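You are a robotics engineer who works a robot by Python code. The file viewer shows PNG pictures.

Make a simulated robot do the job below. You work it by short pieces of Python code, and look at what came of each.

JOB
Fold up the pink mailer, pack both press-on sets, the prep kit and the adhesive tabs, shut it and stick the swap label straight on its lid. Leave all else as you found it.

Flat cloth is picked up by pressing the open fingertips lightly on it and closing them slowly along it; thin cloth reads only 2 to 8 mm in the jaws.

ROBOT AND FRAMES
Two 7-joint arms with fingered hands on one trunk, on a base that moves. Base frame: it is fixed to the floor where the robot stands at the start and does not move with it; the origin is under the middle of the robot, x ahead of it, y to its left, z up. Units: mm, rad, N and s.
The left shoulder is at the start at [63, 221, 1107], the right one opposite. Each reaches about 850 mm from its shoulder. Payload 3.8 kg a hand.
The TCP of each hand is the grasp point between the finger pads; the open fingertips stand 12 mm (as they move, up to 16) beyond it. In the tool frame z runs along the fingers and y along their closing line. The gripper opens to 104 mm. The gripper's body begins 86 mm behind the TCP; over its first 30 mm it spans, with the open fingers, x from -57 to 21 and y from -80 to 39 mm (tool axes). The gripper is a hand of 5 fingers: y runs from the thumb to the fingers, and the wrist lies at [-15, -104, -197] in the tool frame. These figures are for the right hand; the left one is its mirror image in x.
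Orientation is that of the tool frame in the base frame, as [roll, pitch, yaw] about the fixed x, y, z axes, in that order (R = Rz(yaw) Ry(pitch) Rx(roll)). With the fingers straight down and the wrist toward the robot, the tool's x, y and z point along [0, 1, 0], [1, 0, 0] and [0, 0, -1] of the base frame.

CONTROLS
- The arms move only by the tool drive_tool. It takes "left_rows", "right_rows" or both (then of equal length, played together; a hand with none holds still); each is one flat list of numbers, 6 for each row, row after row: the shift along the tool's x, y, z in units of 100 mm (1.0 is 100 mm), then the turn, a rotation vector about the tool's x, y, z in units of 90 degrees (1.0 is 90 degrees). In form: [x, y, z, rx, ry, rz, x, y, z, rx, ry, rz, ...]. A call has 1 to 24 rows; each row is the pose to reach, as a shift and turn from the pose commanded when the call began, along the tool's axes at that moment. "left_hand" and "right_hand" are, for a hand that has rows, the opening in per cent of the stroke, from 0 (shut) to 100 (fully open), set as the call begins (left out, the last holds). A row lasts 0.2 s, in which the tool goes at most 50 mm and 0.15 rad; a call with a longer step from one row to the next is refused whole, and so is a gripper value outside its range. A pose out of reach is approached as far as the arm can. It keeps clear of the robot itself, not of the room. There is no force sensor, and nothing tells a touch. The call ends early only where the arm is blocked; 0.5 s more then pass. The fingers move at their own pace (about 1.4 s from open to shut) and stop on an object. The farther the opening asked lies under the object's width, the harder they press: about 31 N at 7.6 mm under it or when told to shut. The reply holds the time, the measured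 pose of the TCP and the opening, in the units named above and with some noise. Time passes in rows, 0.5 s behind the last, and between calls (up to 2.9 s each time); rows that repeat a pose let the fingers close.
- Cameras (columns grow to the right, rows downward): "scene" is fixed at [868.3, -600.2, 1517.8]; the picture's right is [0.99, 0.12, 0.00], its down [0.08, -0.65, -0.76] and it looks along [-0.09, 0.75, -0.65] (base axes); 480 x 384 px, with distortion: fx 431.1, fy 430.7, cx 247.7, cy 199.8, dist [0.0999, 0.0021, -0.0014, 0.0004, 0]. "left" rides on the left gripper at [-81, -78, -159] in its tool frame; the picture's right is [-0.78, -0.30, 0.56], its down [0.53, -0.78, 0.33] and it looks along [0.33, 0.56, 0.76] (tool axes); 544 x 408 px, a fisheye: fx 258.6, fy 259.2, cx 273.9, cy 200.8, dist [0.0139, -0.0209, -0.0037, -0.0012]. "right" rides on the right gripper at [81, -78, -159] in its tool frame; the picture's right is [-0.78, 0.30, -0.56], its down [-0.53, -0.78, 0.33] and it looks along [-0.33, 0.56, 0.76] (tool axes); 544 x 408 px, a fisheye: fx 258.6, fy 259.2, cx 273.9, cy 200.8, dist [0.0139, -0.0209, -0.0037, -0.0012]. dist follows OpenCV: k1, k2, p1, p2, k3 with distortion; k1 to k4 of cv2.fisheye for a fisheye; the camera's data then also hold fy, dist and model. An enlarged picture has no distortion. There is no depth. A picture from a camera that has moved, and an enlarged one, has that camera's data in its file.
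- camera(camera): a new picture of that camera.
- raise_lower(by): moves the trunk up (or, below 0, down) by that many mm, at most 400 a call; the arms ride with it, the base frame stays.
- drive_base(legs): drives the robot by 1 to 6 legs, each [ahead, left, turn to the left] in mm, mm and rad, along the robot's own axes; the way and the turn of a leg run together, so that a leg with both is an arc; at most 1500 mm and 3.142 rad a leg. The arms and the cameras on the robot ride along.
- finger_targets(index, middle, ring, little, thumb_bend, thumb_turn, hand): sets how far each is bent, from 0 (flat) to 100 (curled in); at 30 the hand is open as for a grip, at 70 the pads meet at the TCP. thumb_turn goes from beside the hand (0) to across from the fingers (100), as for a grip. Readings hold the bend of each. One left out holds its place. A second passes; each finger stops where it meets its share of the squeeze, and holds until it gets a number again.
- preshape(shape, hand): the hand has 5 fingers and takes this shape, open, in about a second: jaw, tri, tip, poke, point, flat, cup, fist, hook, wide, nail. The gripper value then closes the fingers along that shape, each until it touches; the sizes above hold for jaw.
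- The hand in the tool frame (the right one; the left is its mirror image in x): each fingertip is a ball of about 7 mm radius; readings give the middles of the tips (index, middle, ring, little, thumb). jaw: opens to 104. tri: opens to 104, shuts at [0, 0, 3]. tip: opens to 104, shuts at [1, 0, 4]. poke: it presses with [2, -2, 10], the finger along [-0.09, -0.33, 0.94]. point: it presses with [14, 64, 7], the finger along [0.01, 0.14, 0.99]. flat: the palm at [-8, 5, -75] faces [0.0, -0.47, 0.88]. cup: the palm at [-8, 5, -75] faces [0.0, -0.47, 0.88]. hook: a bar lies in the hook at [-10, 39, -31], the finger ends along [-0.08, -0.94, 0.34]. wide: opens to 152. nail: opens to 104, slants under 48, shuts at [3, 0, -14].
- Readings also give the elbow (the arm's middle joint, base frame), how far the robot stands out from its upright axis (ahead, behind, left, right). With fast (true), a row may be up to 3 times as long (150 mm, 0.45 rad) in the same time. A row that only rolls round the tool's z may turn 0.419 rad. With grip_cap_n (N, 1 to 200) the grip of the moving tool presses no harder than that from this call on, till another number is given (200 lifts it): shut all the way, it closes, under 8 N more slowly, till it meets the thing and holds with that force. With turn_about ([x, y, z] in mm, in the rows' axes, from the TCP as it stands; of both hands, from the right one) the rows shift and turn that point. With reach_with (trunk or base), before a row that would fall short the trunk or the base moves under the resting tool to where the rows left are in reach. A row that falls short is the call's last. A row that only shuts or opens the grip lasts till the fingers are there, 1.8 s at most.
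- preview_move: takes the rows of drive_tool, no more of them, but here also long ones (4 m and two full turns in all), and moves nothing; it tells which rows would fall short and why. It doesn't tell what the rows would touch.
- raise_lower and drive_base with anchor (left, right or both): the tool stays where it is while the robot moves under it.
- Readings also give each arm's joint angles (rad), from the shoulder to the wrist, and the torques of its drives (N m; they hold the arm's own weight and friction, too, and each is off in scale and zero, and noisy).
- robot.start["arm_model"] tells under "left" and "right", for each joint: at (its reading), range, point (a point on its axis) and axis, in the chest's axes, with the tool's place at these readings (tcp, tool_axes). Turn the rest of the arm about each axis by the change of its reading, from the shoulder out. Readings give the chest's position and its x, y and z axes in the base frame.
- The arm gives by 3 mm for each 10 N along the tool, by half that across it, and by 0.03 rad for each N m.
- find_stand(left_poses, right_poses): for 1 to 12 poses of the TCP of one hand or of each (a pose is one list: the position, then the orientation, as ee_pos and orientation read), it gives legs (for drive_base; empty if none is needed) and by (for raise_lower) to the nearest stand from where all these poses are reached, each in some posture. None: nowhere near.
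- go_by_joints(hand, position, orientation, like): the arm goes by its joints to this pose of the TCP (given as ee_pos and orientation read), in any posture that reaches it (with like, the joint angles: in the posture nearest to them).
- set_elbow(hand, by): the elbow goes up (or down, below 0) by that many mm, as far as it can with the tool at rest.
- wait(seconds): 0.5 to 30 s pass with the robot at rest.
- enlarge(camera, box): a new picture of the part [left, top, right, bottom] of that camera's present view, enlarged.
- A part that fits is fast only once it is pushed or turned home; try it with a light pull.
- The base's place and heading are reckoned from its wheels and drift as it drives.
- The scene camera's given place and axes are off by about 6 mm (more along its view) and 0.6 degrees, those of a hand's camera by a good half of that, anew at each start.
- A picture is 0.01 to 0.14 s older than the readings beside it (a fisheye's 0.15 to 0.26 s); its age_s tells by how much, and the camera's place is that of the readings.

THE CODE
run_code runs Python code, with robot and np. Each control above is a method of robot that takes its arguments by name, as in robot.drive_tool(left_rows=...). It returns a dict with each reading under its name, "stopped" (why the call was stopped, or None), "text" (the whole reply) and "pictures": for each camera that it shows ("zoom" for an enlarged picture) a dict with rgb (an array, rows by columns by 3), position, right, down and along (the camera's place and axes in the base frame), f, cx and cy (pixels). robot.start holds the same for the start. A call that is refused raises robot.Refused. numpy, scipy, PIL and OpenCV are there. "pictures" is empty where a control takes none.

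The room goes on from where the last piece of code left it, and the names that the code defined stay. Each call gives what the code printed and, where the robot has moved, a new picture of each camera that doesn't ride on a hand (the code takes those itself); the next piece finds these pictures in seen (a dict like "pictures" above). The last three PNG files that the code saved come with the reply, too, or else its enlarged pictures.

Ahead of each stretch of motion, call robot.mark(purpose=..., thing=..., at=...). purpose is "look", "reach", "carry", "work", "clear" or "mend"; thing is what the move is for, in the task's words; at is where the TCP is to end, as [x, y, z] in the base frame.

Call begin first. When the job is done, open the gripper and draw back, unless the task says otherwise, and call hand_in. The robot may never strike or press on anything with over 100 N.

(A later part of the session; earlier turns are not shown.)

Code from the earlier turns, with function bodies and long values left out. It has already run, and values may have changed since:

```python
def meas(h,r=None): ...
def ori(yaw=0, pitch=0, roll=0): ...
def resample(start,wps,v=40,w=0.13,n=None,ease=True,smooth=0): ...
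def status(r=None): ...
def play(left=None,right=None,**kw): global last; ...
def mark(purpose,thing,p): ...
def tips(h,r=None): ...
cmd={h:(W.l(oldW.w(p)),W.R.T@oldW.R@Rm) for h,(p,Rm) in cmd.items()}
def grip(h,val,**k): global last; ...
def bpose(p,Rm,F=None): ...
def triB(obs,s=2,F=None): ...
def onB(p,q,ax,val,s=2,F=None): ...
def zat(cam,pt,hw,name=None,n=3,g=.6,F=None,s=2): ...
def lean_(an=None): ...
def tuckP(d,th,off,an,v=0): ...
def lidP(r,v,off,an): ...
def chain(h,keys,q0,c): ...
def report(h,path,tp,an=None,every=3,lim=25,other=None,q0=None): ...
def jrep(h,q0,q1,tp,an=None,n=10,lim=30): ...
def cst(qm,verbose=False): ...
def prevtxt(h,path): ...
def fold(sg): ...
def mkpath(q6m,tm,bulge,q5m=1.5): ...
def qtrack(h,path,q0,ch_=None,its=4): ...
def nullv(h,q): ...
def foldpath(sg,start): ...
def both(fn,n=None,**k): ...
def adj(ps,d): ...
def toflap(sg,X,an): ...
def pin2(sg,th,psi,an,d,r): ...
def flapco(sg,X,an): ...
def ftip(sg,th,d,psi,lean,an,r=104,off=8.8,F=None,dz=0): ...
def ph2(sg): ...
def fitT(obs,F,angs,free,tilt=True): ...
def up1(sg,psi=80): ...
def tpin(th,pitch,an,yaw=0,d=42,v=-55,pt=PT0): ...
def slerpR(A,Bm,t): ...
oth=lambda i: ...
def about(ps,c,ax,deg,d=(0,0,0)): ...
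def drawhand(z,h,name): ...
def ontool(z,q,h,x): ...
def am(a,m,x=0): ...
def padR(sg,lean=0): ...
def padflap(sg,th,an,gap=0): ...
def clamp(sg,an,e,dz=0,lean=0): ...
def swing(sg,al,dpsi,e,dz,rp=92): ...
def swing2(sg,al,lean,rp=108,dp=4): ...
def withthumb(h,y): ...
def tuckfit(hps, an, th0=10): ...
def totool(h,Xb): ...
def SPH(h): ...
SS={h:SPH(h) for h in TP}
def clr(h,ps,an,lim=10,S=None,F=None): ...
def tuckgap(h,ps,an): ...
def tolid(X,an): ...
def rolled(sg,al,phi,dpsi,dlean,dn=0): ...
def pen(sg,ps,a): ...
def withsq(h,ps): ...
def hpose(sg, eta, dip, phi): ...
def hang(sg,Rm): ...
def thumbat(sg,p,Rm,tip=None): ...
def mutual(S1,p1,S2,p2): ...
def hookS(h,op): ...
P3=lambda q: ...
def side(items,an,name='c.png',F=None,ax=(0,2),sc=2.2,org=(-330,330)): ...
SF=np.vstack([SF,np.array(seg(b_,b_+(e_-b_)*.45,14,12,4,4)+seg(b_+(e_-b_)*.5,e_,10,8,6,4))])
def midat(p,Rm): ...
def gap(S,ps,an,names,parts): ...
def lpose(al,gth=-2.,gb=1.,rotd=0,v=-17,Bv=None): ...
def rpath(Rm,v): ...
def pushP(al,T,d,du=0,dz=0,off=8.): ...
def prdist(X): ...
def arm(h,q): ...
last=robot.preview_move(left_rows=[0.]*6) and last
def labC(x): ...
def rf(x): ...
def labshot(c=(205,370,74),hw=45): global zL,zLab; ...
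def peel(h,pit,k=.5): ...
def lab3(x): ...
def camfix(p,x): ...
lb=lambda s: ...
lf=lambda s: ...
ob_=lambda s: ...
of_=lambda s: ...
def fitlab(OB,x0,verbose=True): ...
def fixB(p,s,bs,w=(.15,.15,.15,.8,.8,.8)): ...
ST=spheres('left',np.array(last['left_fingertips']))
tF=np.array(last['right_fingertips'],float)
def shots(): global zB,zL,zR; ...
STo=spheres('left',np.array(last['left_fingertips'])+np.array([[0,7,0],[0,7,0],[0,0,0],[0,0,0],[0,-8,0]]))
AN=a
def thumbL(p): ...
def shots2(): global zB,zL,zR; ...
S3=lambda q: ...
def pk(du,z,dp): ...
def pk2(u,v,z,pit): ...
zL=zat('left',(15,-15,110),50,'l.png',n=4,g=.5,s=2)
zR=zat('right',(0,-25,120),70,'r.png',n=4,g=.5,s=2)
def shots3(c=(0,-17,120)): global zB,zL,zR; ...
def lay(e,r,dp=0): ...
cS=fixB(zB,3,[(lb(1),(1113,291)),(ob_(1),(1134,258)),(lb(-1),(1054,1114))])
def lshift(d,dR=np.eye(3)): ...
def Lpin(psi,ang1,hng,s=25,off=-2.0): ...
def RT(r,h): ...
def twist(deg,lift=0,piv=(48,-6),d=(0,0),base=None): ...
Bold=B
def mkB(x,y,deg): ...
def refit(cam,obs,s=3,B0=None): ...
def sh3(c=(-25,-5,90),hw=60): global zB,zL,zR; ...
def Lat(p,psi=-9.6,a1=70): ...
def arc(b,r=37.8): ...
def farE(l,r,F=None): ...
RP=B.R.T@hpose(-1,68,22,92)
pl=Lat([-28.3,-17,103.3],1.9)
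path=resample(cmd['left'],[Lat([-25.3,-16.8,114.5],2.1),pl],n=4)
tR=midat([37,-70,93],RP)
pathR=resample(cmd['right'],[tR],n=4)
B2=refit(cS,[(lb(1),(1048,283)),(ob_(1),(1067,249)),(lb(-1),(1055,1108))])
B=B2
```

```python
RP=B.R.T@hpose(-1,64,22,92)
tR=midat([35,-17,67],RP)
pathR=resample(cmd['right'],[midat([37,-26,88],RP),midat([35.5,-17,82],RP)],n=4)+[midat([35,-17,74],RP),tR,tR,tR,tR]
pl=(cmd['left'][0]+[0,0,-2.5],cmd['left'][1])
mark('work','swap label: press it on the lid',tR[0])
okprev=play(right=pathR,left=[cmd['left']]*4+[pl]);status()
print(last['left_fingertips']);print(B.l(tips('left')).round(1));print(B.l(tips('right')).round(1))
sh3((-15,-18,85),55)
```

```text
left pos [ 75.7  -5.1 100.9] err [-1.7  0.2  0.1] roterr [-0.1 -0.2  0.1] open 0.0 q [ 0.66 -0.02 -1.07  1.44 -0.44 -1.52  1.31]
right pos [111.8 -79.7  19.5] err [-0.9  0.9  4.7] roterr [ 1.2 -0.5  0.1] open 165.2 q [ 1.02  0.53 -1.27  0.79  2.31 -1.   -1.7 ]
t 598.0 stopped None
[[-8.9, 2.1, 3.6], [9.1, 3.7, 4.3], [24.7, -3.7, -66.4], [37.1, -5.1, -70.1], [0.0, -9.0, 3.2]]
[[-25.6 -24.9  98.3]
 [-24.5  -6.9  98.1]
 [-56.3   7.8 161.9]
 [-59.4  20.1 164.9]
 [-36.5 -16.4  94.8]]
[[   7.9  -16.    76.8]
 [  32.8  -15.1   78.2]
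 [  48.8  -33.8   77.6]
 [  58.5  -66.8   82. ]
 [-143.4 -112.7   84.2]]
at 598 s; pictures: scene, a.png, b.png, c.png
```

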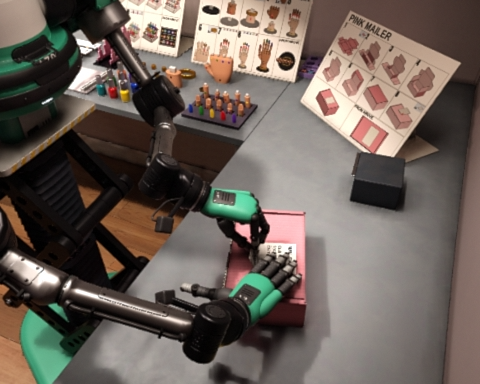

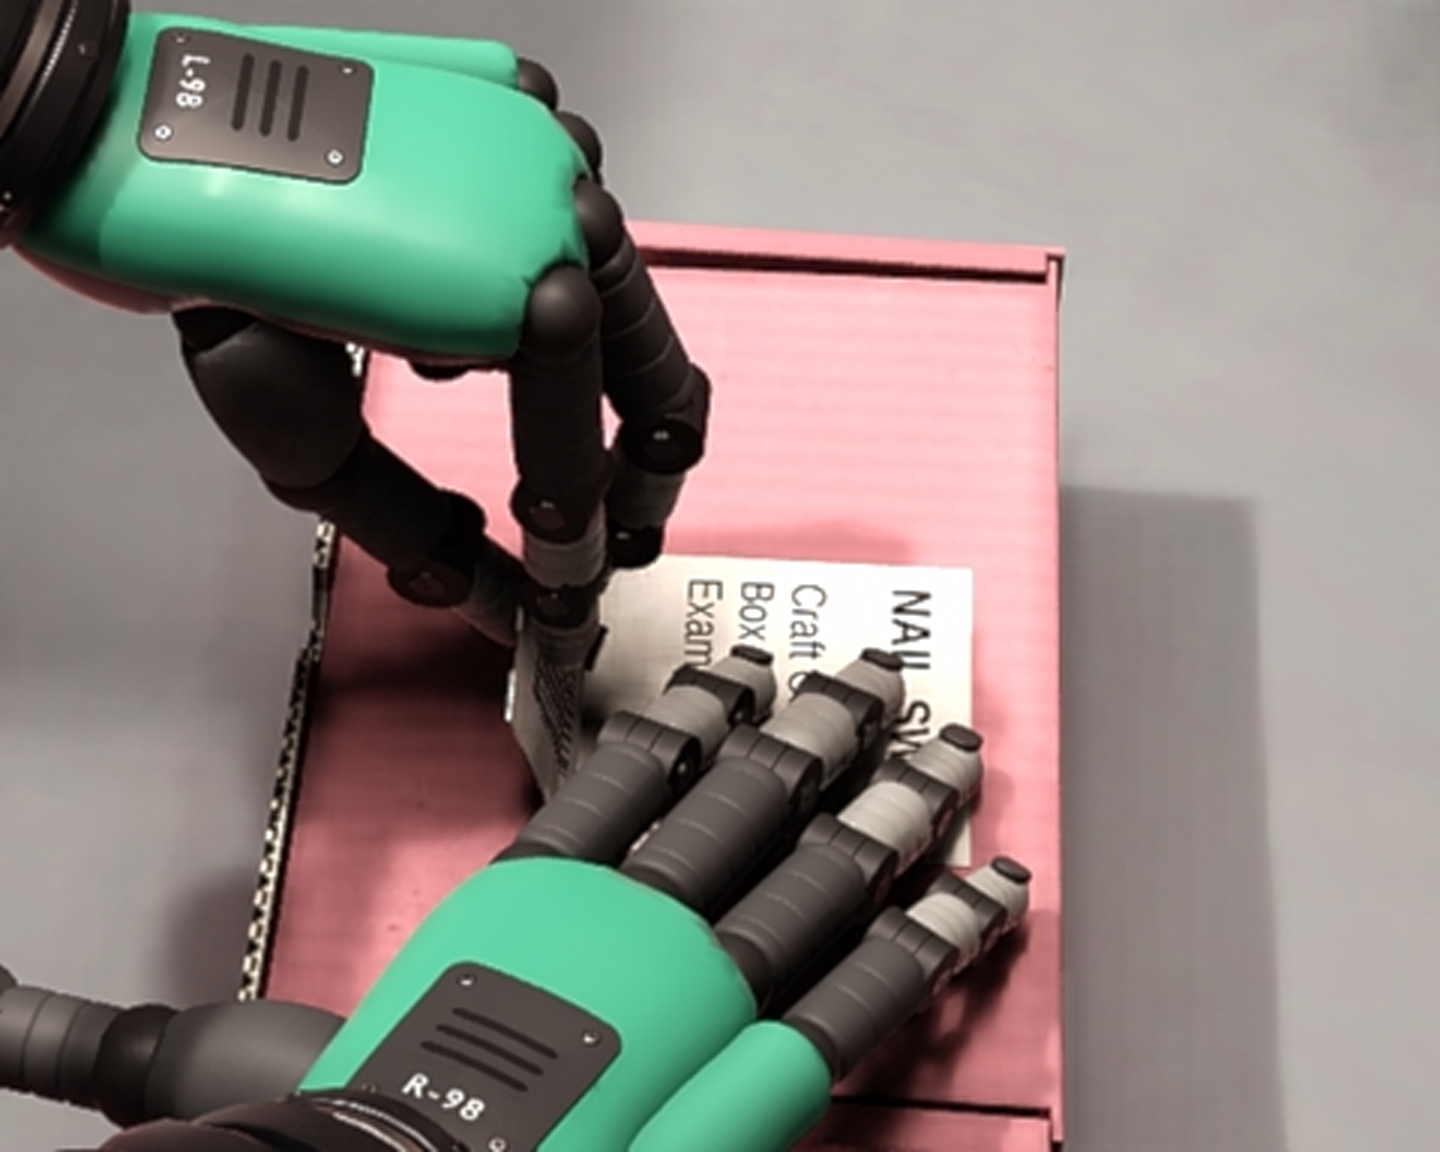

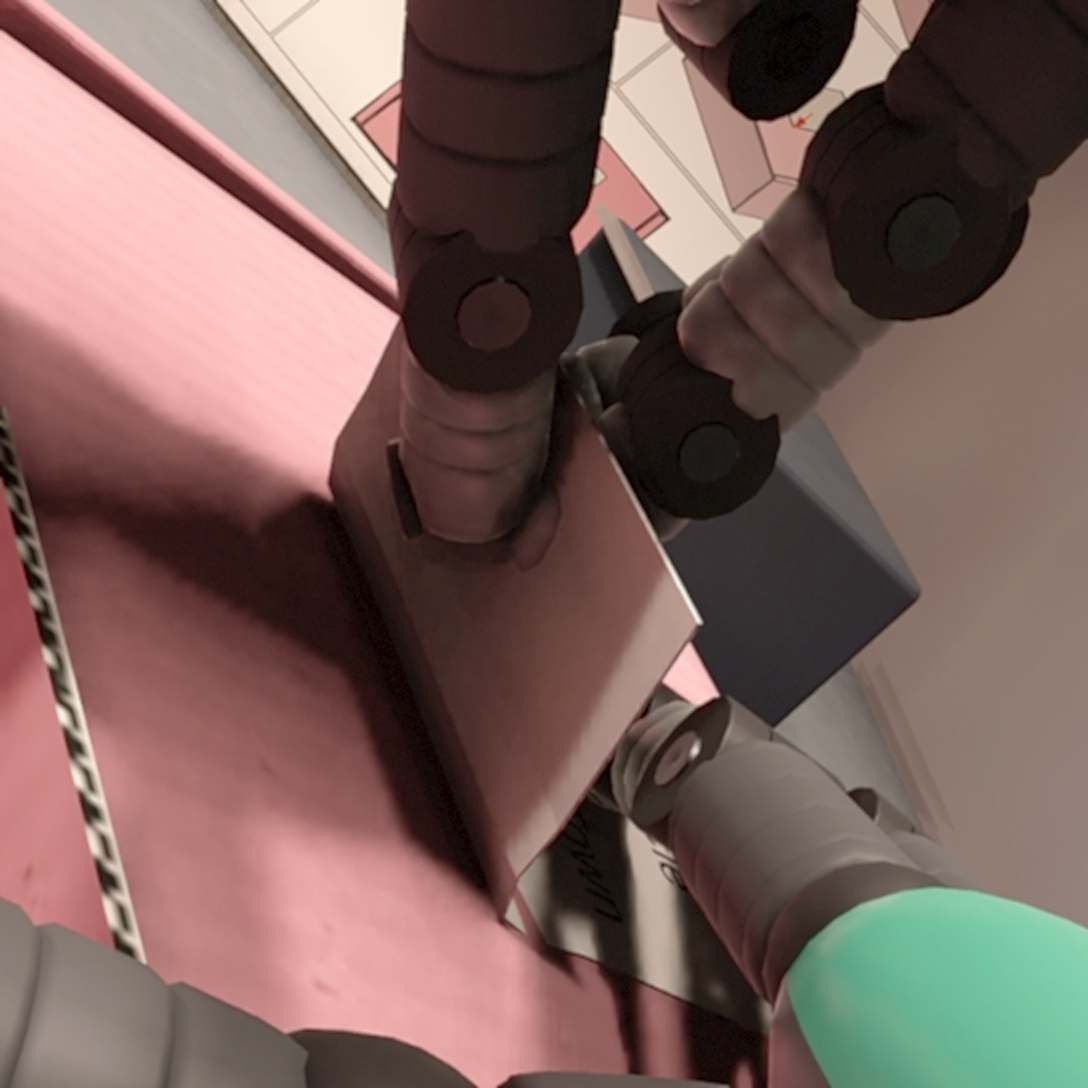

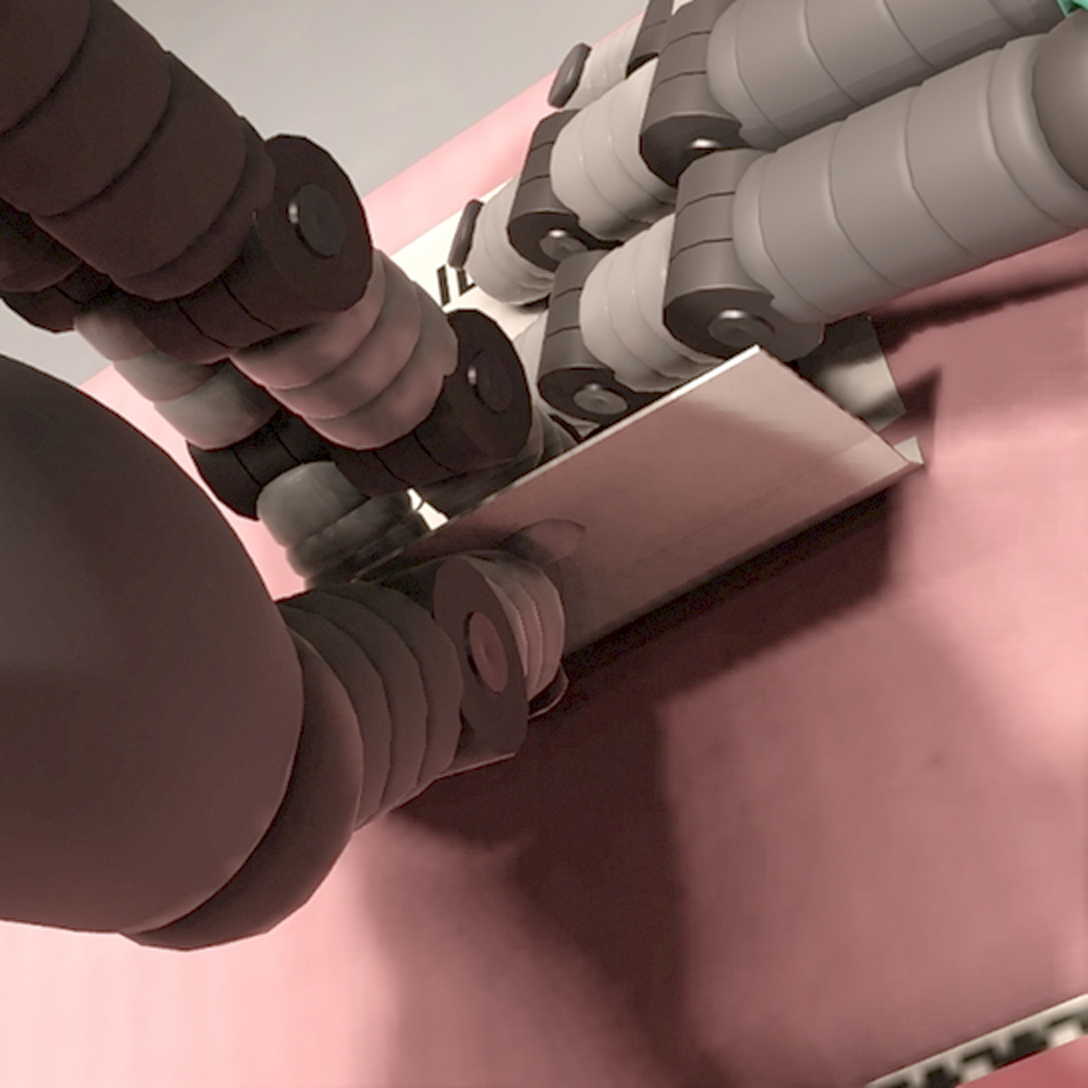

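```python
mark('clear','swap label: let go of its near end',cmd['left'][0])
grip('left',14);status()
print(B.l(tips('left')).round(1));print(B.l(tips('right')).round(1))
sh3((-15,-18,85),55)
```

```text
left opening 19.6 [[-8.4, 15.2, 4.2], [8.3, 14.3, 3.9], [25.2, -5.8, -56.9], [37.5, -7.6, -64.0], [0.3, -21.0, 3.0]] 599.5
left pos [ 77.6  -3.8 100.6] err [ 0.2  1.5 -0.2] roterr [0.1 0.  0.2] open 19.6 q [ 0.66 -0.02 -1.07  1.44 -0.44 -1.52  1.31]
right pos [112.  -79.4  19.5] err [-0.6  1.1  4.7] roterr [ 1.3 -0.5  0.1] open 165.2 q [ 1.02  0.53 -1.27  0.79  2.31 -1.   -1.71]
t 599.5 stopped None
[[-11.  -23.3 101.9]
 [-12.5  -6.6 101.9]
 [-52.8   8.8 152.1]
 [-57.4  20.9 158.2]
 [-45.7 -15.8  90.6]]
[[   8.1  -15.9   76.9]
 [  32.9  -15.2   77.2]
 [  49.   -33.7   77.8]
 [  58.8  -66.7   82.1]
 [-143.2 -112.6   84. ]]
at 600 s; pictures: scene, a.png, b.png, c.png
```

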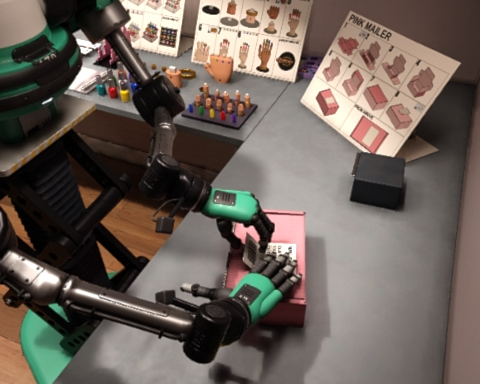

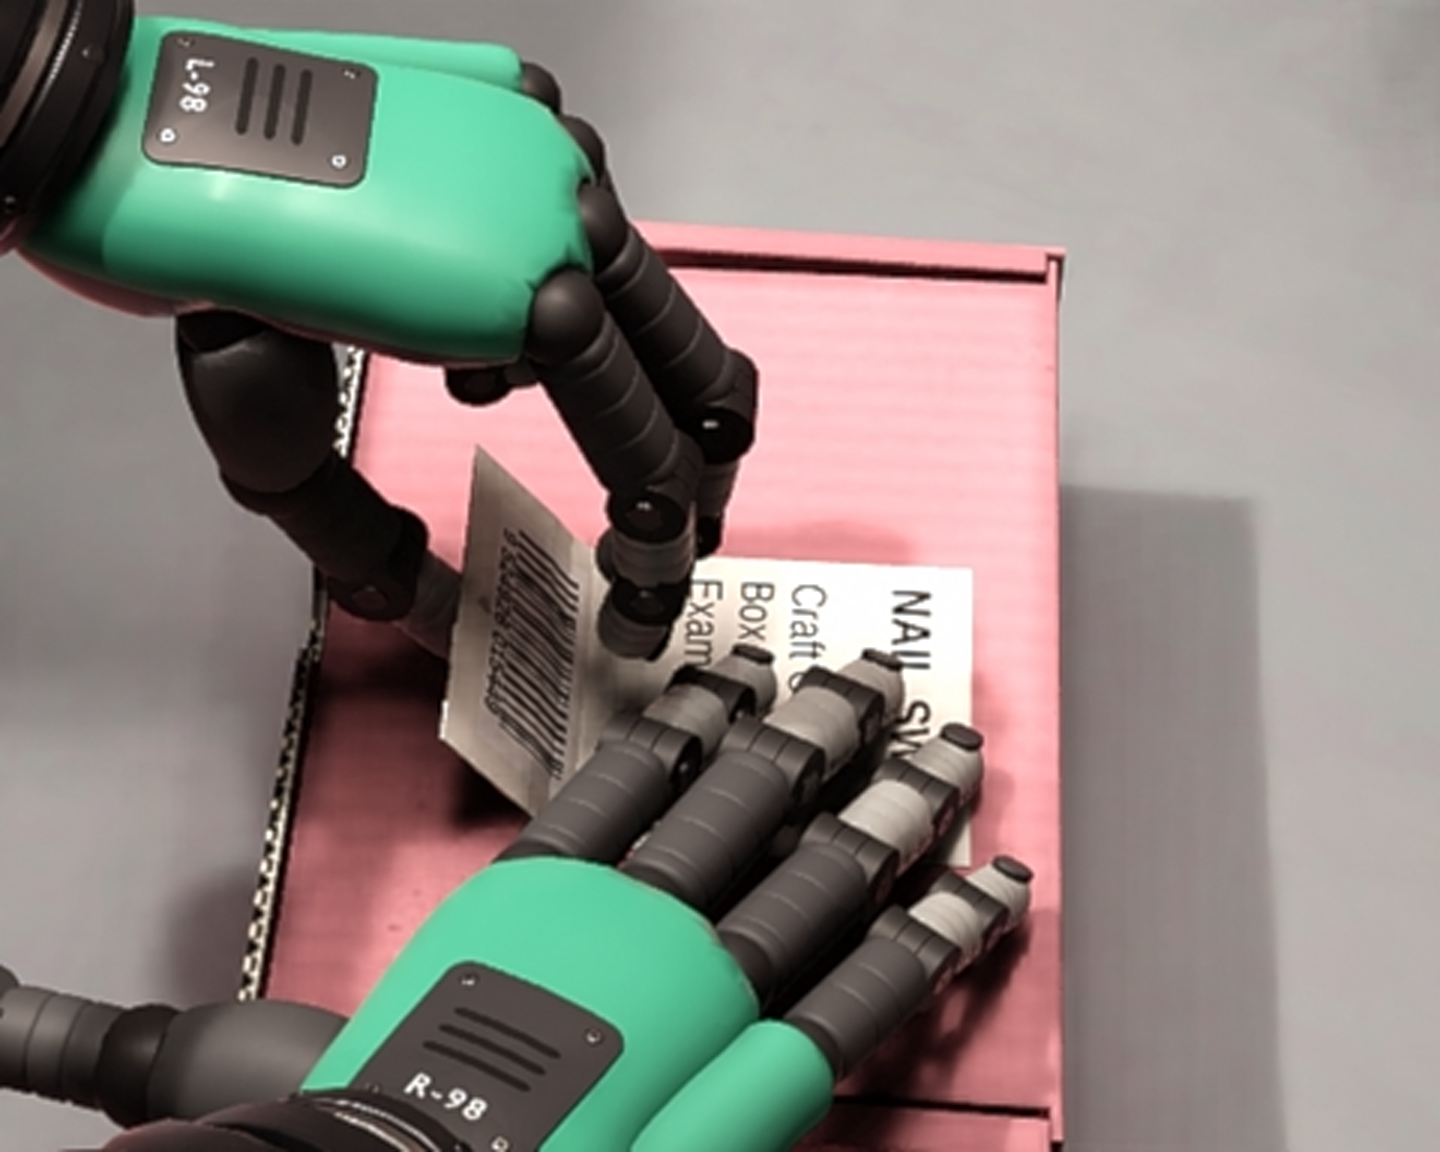

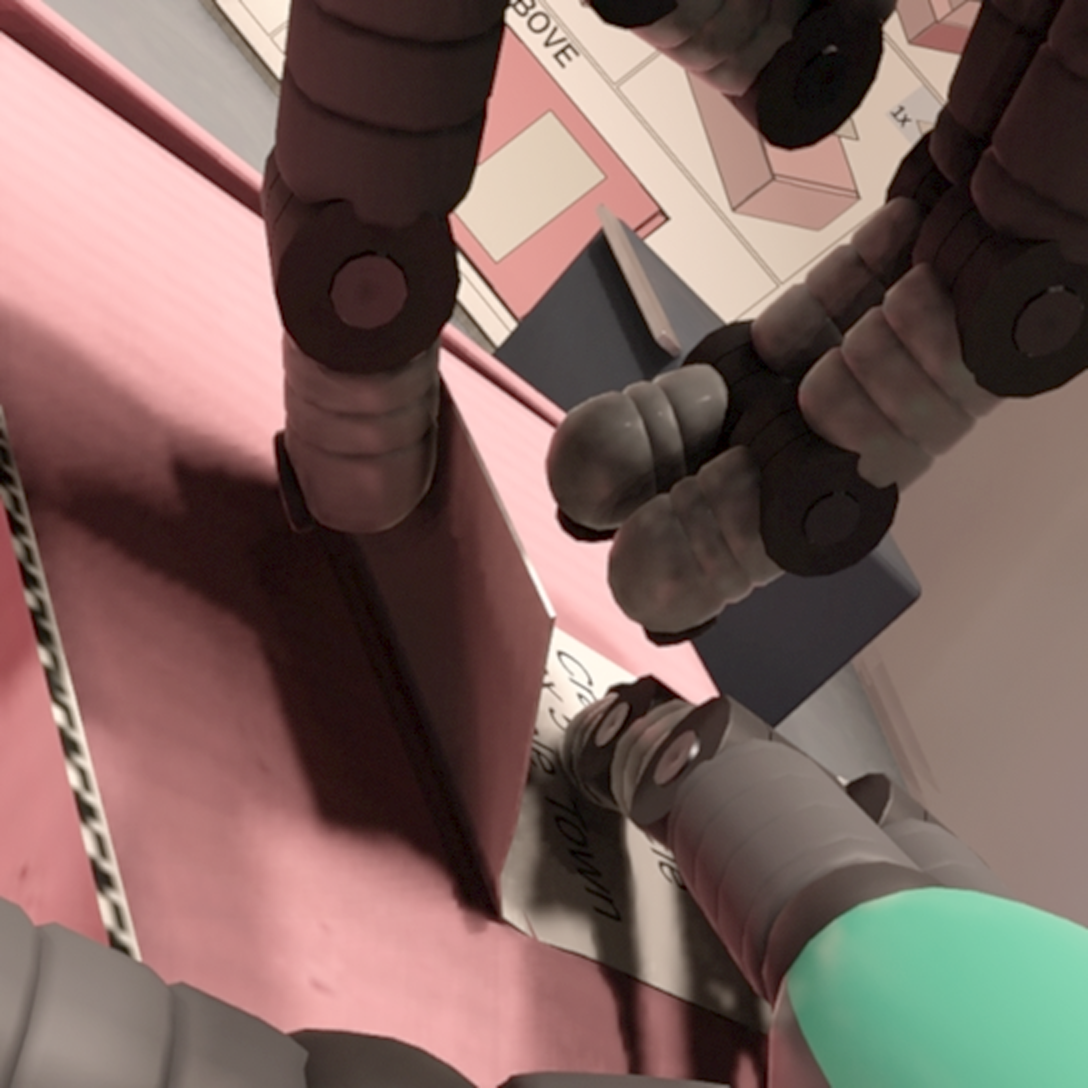

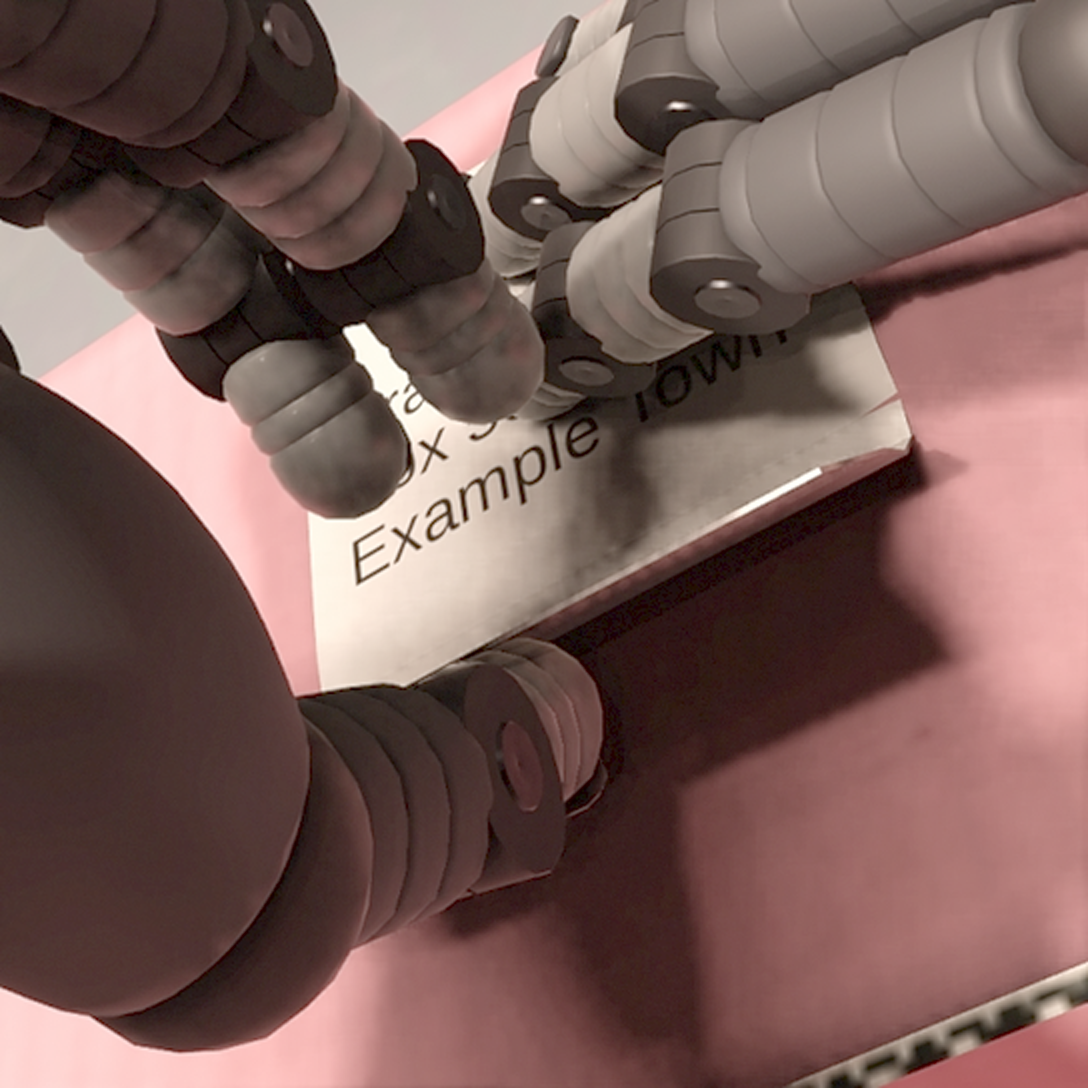

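```python
path=[lshift(d) for d in ([-5,0,0],[-13,0,0],[-22,0,2],[-32,0,6])]
print([clr('left',p,AN,12,STo) for p in path])
mark('clear','swap label: draw the thumb out from under it',path[-1][0])
okprev=play(left=path);status()
print(last['left_fingertips']);print(B.l(tips('left')).round(1))
sh3((-35,-18,80),55)
```

```text
['', '', '', '']
left pos [ 46.1 -13.9 106.5] err [-0.5  0.  -0.3] roterr [ 0.  -0.   0.1] open 16.0 q [ 0.62 -0.01 -1.1   1.53 -0.48 -1.59  1.31]
right pos [111.6 -79.6  19.6] err [-1.   0.9  4.8] roterr [ 1.3 -0.6  0.1] open 165.2 q [ 1.02  0.53 -1.27  0.8   2.31 -1.   -1.71]
t 601.0 stopped None
[[-8.4, 15.2, 4.2], [7.8, 15.1, 4.0], [24.3, -6.4, -55.1], [36.6, -7.1, -61.7], [0.1, -15.9, 3.1]]
[[-44.1 -24.4 107.8]
 [-44.8  -8.3 107.9]
 [-85.8   6.8 156.1]
 [-89.2  19.  162. ]
 [-74.  -17.   98.2]]
at 601 s; pictures: scene, a.png, b.png, c.png
```

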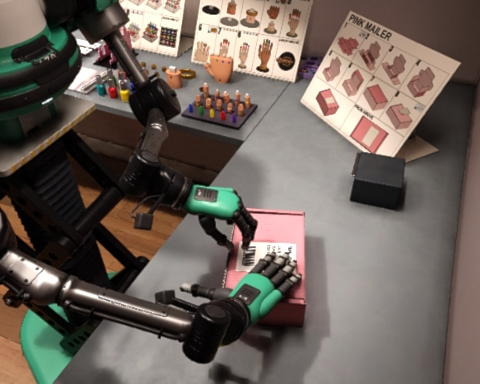

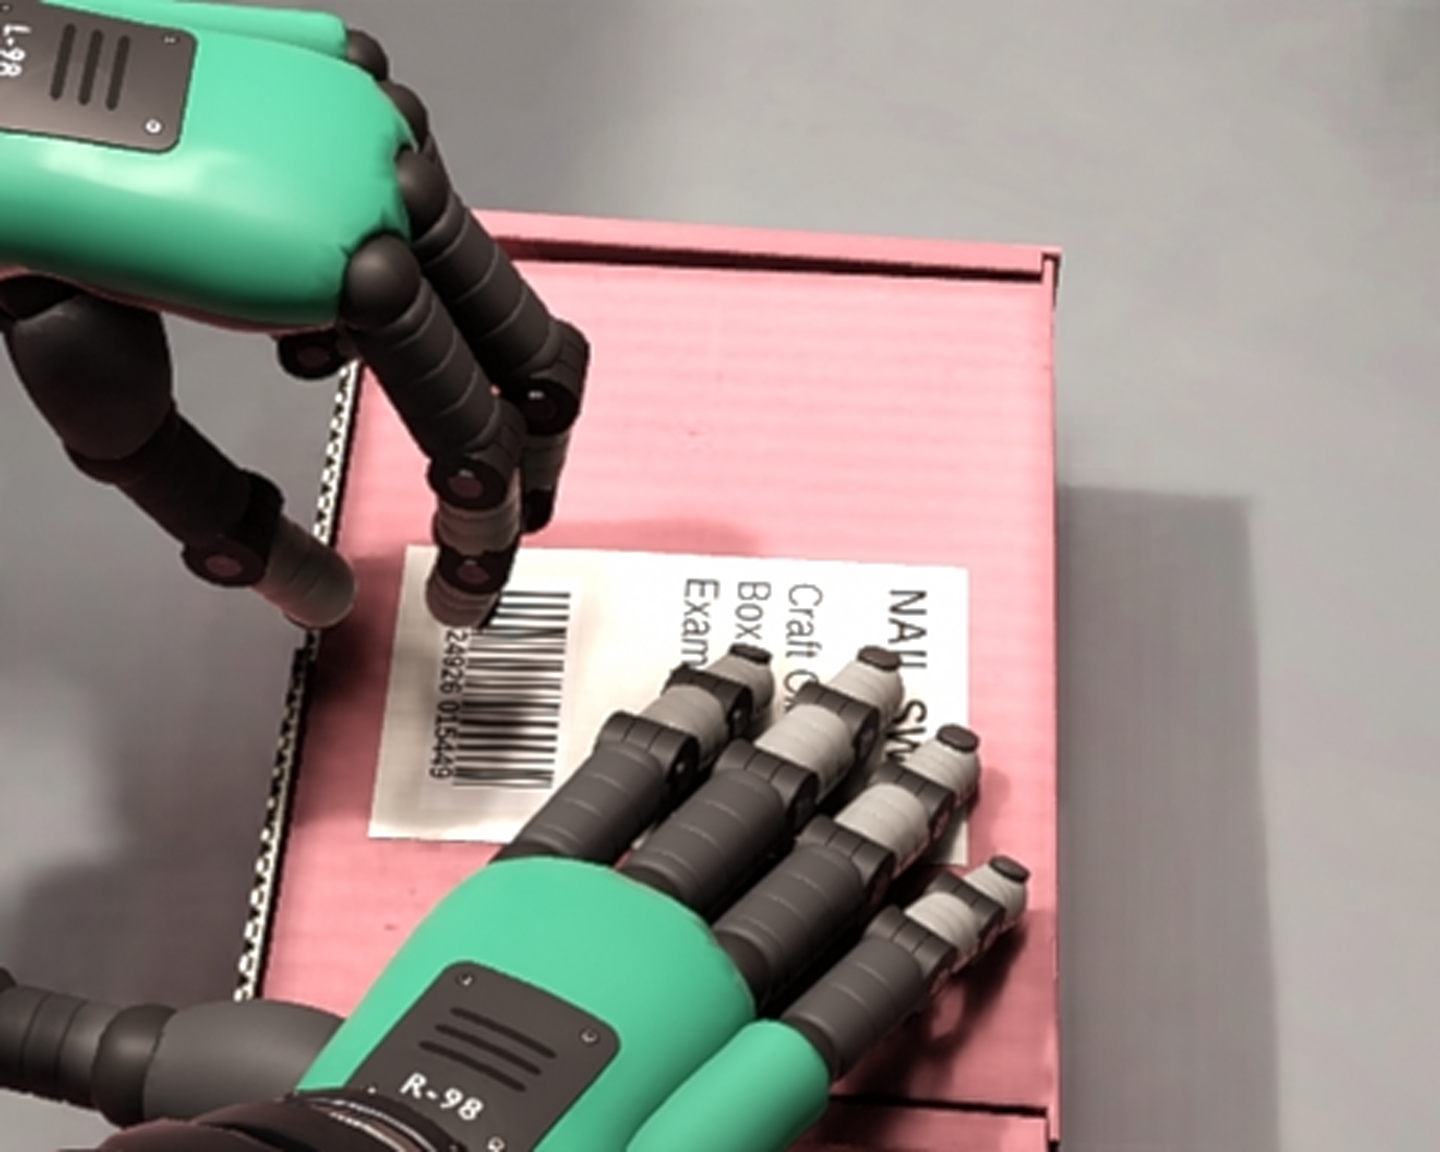

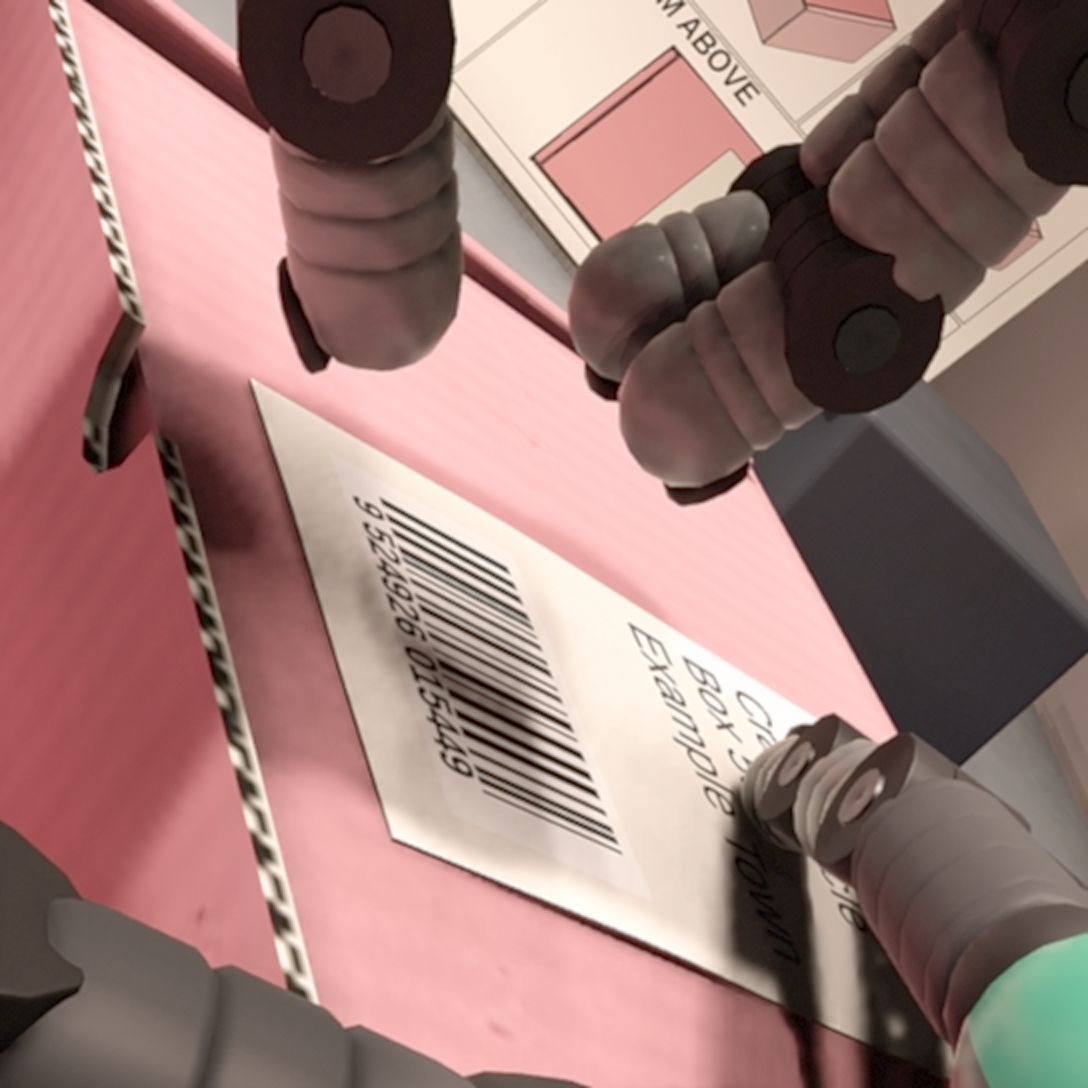

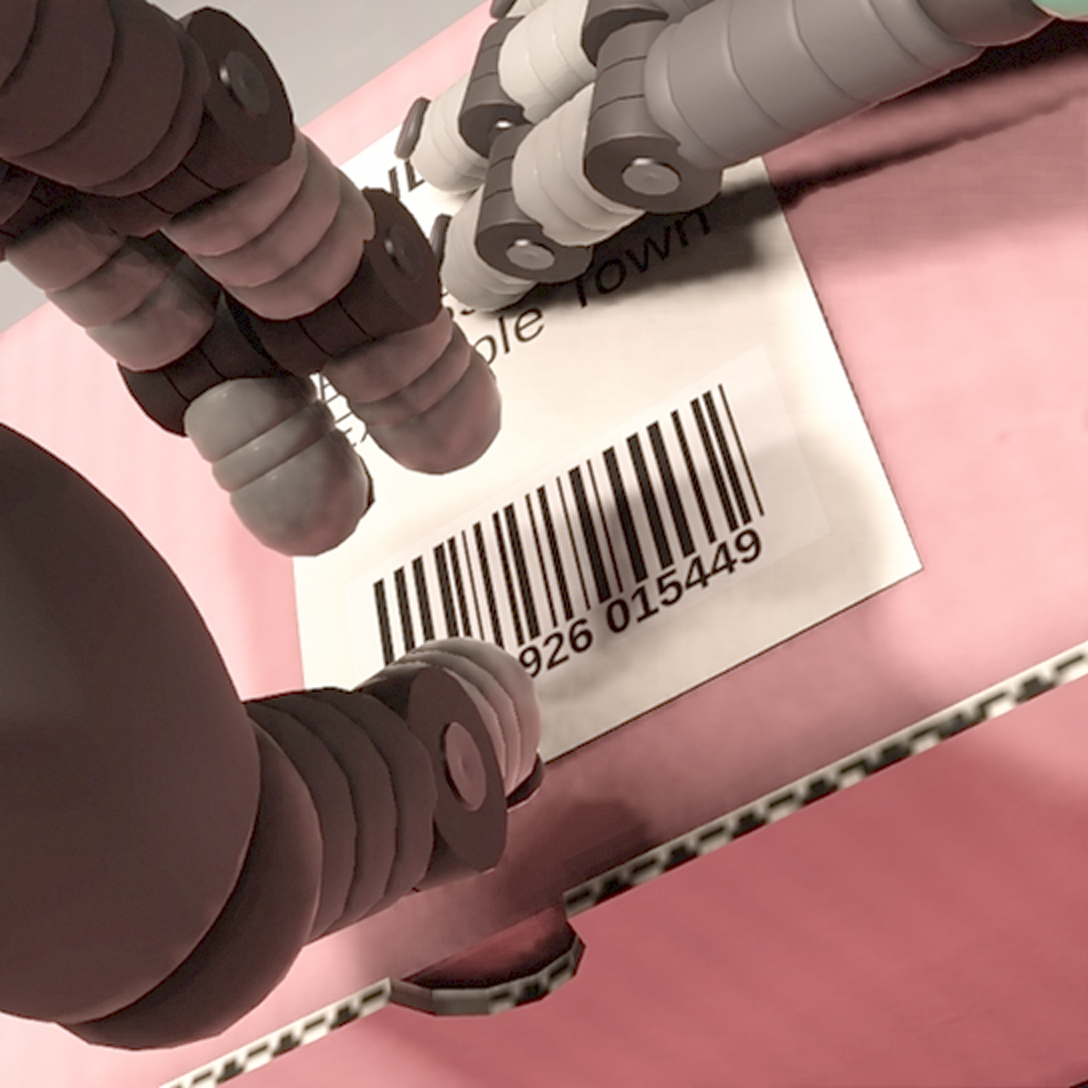

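```python
B2=refit(cS,[(lb(1),(1041,283)),(ob_(1),(1061,249)),(lb(-1),(1050,1108))])
B2.a=np.arctan2(B2.R[1,0],B2.R[0,0]);B=B2
farE((968,568),(966,866))
nl=onB(cS,(408,545),2,70.7,3);nr=onB(cS,(369,836),2,70.7,3);print(nl,nr)
rest=bpose([-105,170,160],ori(-18,45,0))
pathL=resample(cmd['left'],[lshift([-12,25,28]),rest],v=42,smooth=1)
print(len(pathL),qtrack('left',pathL,last['left_joint angles'])[-1].round(2))
RQ=B.R.T@hpose(-1,60,22,93)
def pat(prev,m,hold=3):
    z=67+(m[0]-35)*0.042
    return [midat([prev[0],prev[1],78],RQ),midat([prev[0],prev[1],86],RQ)]+resample(midat([prev[0],prev[1],86],RQ),[midat([m[0],m[1],86],RQ)],v=30,ease=False)+[midat([m[0],m[1],78],RQ),midat([m[0],m[1],z+3],RQ)]+[midat([m[0],m[1],z],RQ)]*hold
pats=[(34,10),(-13,10),(-13,-16),(-13,-42),(34,-42)]
prev=(35,-17);PP=[]
for m in pats: PP.append(pat(prev,m));prev=m
for m,P_ in zip(pats,PP): print(m,len(P_),clr('right',P_[-1],AN,7,SF),round(mutual(SF,P_[-1],SS['left'],rest)))
print([round(mutual(SF,a_,STo,b_)) for a_,b_ in zip([cmd['right']]*2+PP[0],pathL)])
print(qtrack('right',sum(PP,[]),last['right_joint angles']).min(0).round(2),qtrack('right',sum(PP,[]),last['right_joint angles']).max(0).round(2))
```

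```text
[99.4 18.4 15.8] -> [98.4 17.8 15.9] [ 0.3 -0.2 -0.3  0.3 -0.  -0. ]
far [56.  22.4 75.3] [ 56.1 -54.1  75.3] w 76.5 yaw 0.1 centre [ 56.05 -15.85]
[-58.   22.4  70.7] [-57.6 -53.7  70.7]
6 [ 0.35  0.93 -1.22  2.36 -0.85 -1.25  1.55]
(34, 10) 8 lid/rin:-9 lid/mid:-8 lid/ind:-7 lid/lit:-6 sR/thu:3 F/thu:4 iR/thu:4 oR/thu:6 188
(-13, 10) 9 lid/rin:-9 lid/mid:-8 lid/ind:-7 lid/lit:-6 F/ind:6 160
(-13, -16) 8 lid/rin:-9 lid/mid:-8 lid/ind:-7 lid/lit:-6 F/ind:6 176
(-13, -42) 8 lid/rin:-9 lid/mid:-8 lid/ind:-7 lid/lit:-6 sR/rin:-1 iR/rin:-0 sR/lit:2 oR/rin:2 iR/lit:3 dR/rin:3 dR/lit:4 F/ind:6 oR/lit:7 eFR/rin:7 sR/mid:7 193
(34, -42) 9 lid/rin:-9 lid/mid:-8 lid/ind:-7 lid/lit:-6 sR/rin:1 iR/rin:2 dR/rin:3 sR/lit:4 dR/lit:4 oR/rin:4 iR/lit:4 219
[61, 90, 114, 144, 156, 183]
[ 0.92  0.61 -1.35  0.88  2.22 -0.93 -1.67] [ 1.02  0.84 -1.28  1.35  2.31 -0.7  -1.45]
at 601 s; pictures: none, as the robot has not moved
```

```python
rest=bpose([-70,170,175],ori(-15,35,0))
pathL=resample(cmd['left'],[lshift([-10,25,28]),rest],v=38,smooth=1)
print(len(pathL),qtrack('left',pathL,last['left_joint angles'])[-1].round(2))
RQ=B.R.T@hpose(-1,62,22,92)
prev=(35.8,-16.6);PP=[]
for m in pats: PP.append(pat(prev,m));prev=m
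print(clr('right',PP[0][-1],AN,7,SF))
mark('work','swap label: pat it down all over',PP[1][-1][0])
okprev=play(left=pathL,right=[cmd['right']]+PP[0]+PP[1],left_hand=45);status()
print(B.l(tips('right')).round(1))
zB=zat('scene',(0,0,85),72,'a.png',n=4,g=.9,s=3,F=Bold)
zR=zat('right',(-20,-10,75),80,'b.png',n=3,g=.6,s=2)
zL=zat('left',(0,-10,75),90,'c.png',n=3,g=.7,s=2)
```

```text
7 [ 0.39  0.85 -1.    2.36 -0.46 -1.28  1.31]
lid/rin:-9 lid/mid:-8 lid/ind:-7 lid/lit:-7 sR/thu:3 iR/thu:4 F/thu:4 oR/thu:6 B/lit:7
left pos [-18.  163.4 175. ] err [-2.4  1.3  0. ] roterr [0.1 0.1 0.1] open 46.1 q [ 0.4   0.86 -1.01  2.36 -0.46 -1.28  1.32]
right pos [ 55.9 -68.1  19.1] err [ 0.8 -0.8  6.3] roterr [ 1.6 -0.5  0.1] open 165.2 q [ 0.91  0.75 -1.29  1.23  2.26 -0.78 -1.56]
t 605.0 stopped None
[[ -38.3   10.1   76.1]
 [ -14.7    8.8   77.4]
 [   2.4   -9.8   77.4]
 [   9.9  -43.    81.8]
 [-193.5  -81.9   83.6]]
at 605 s; pictures: scene, a.png, b.png, c.png
```

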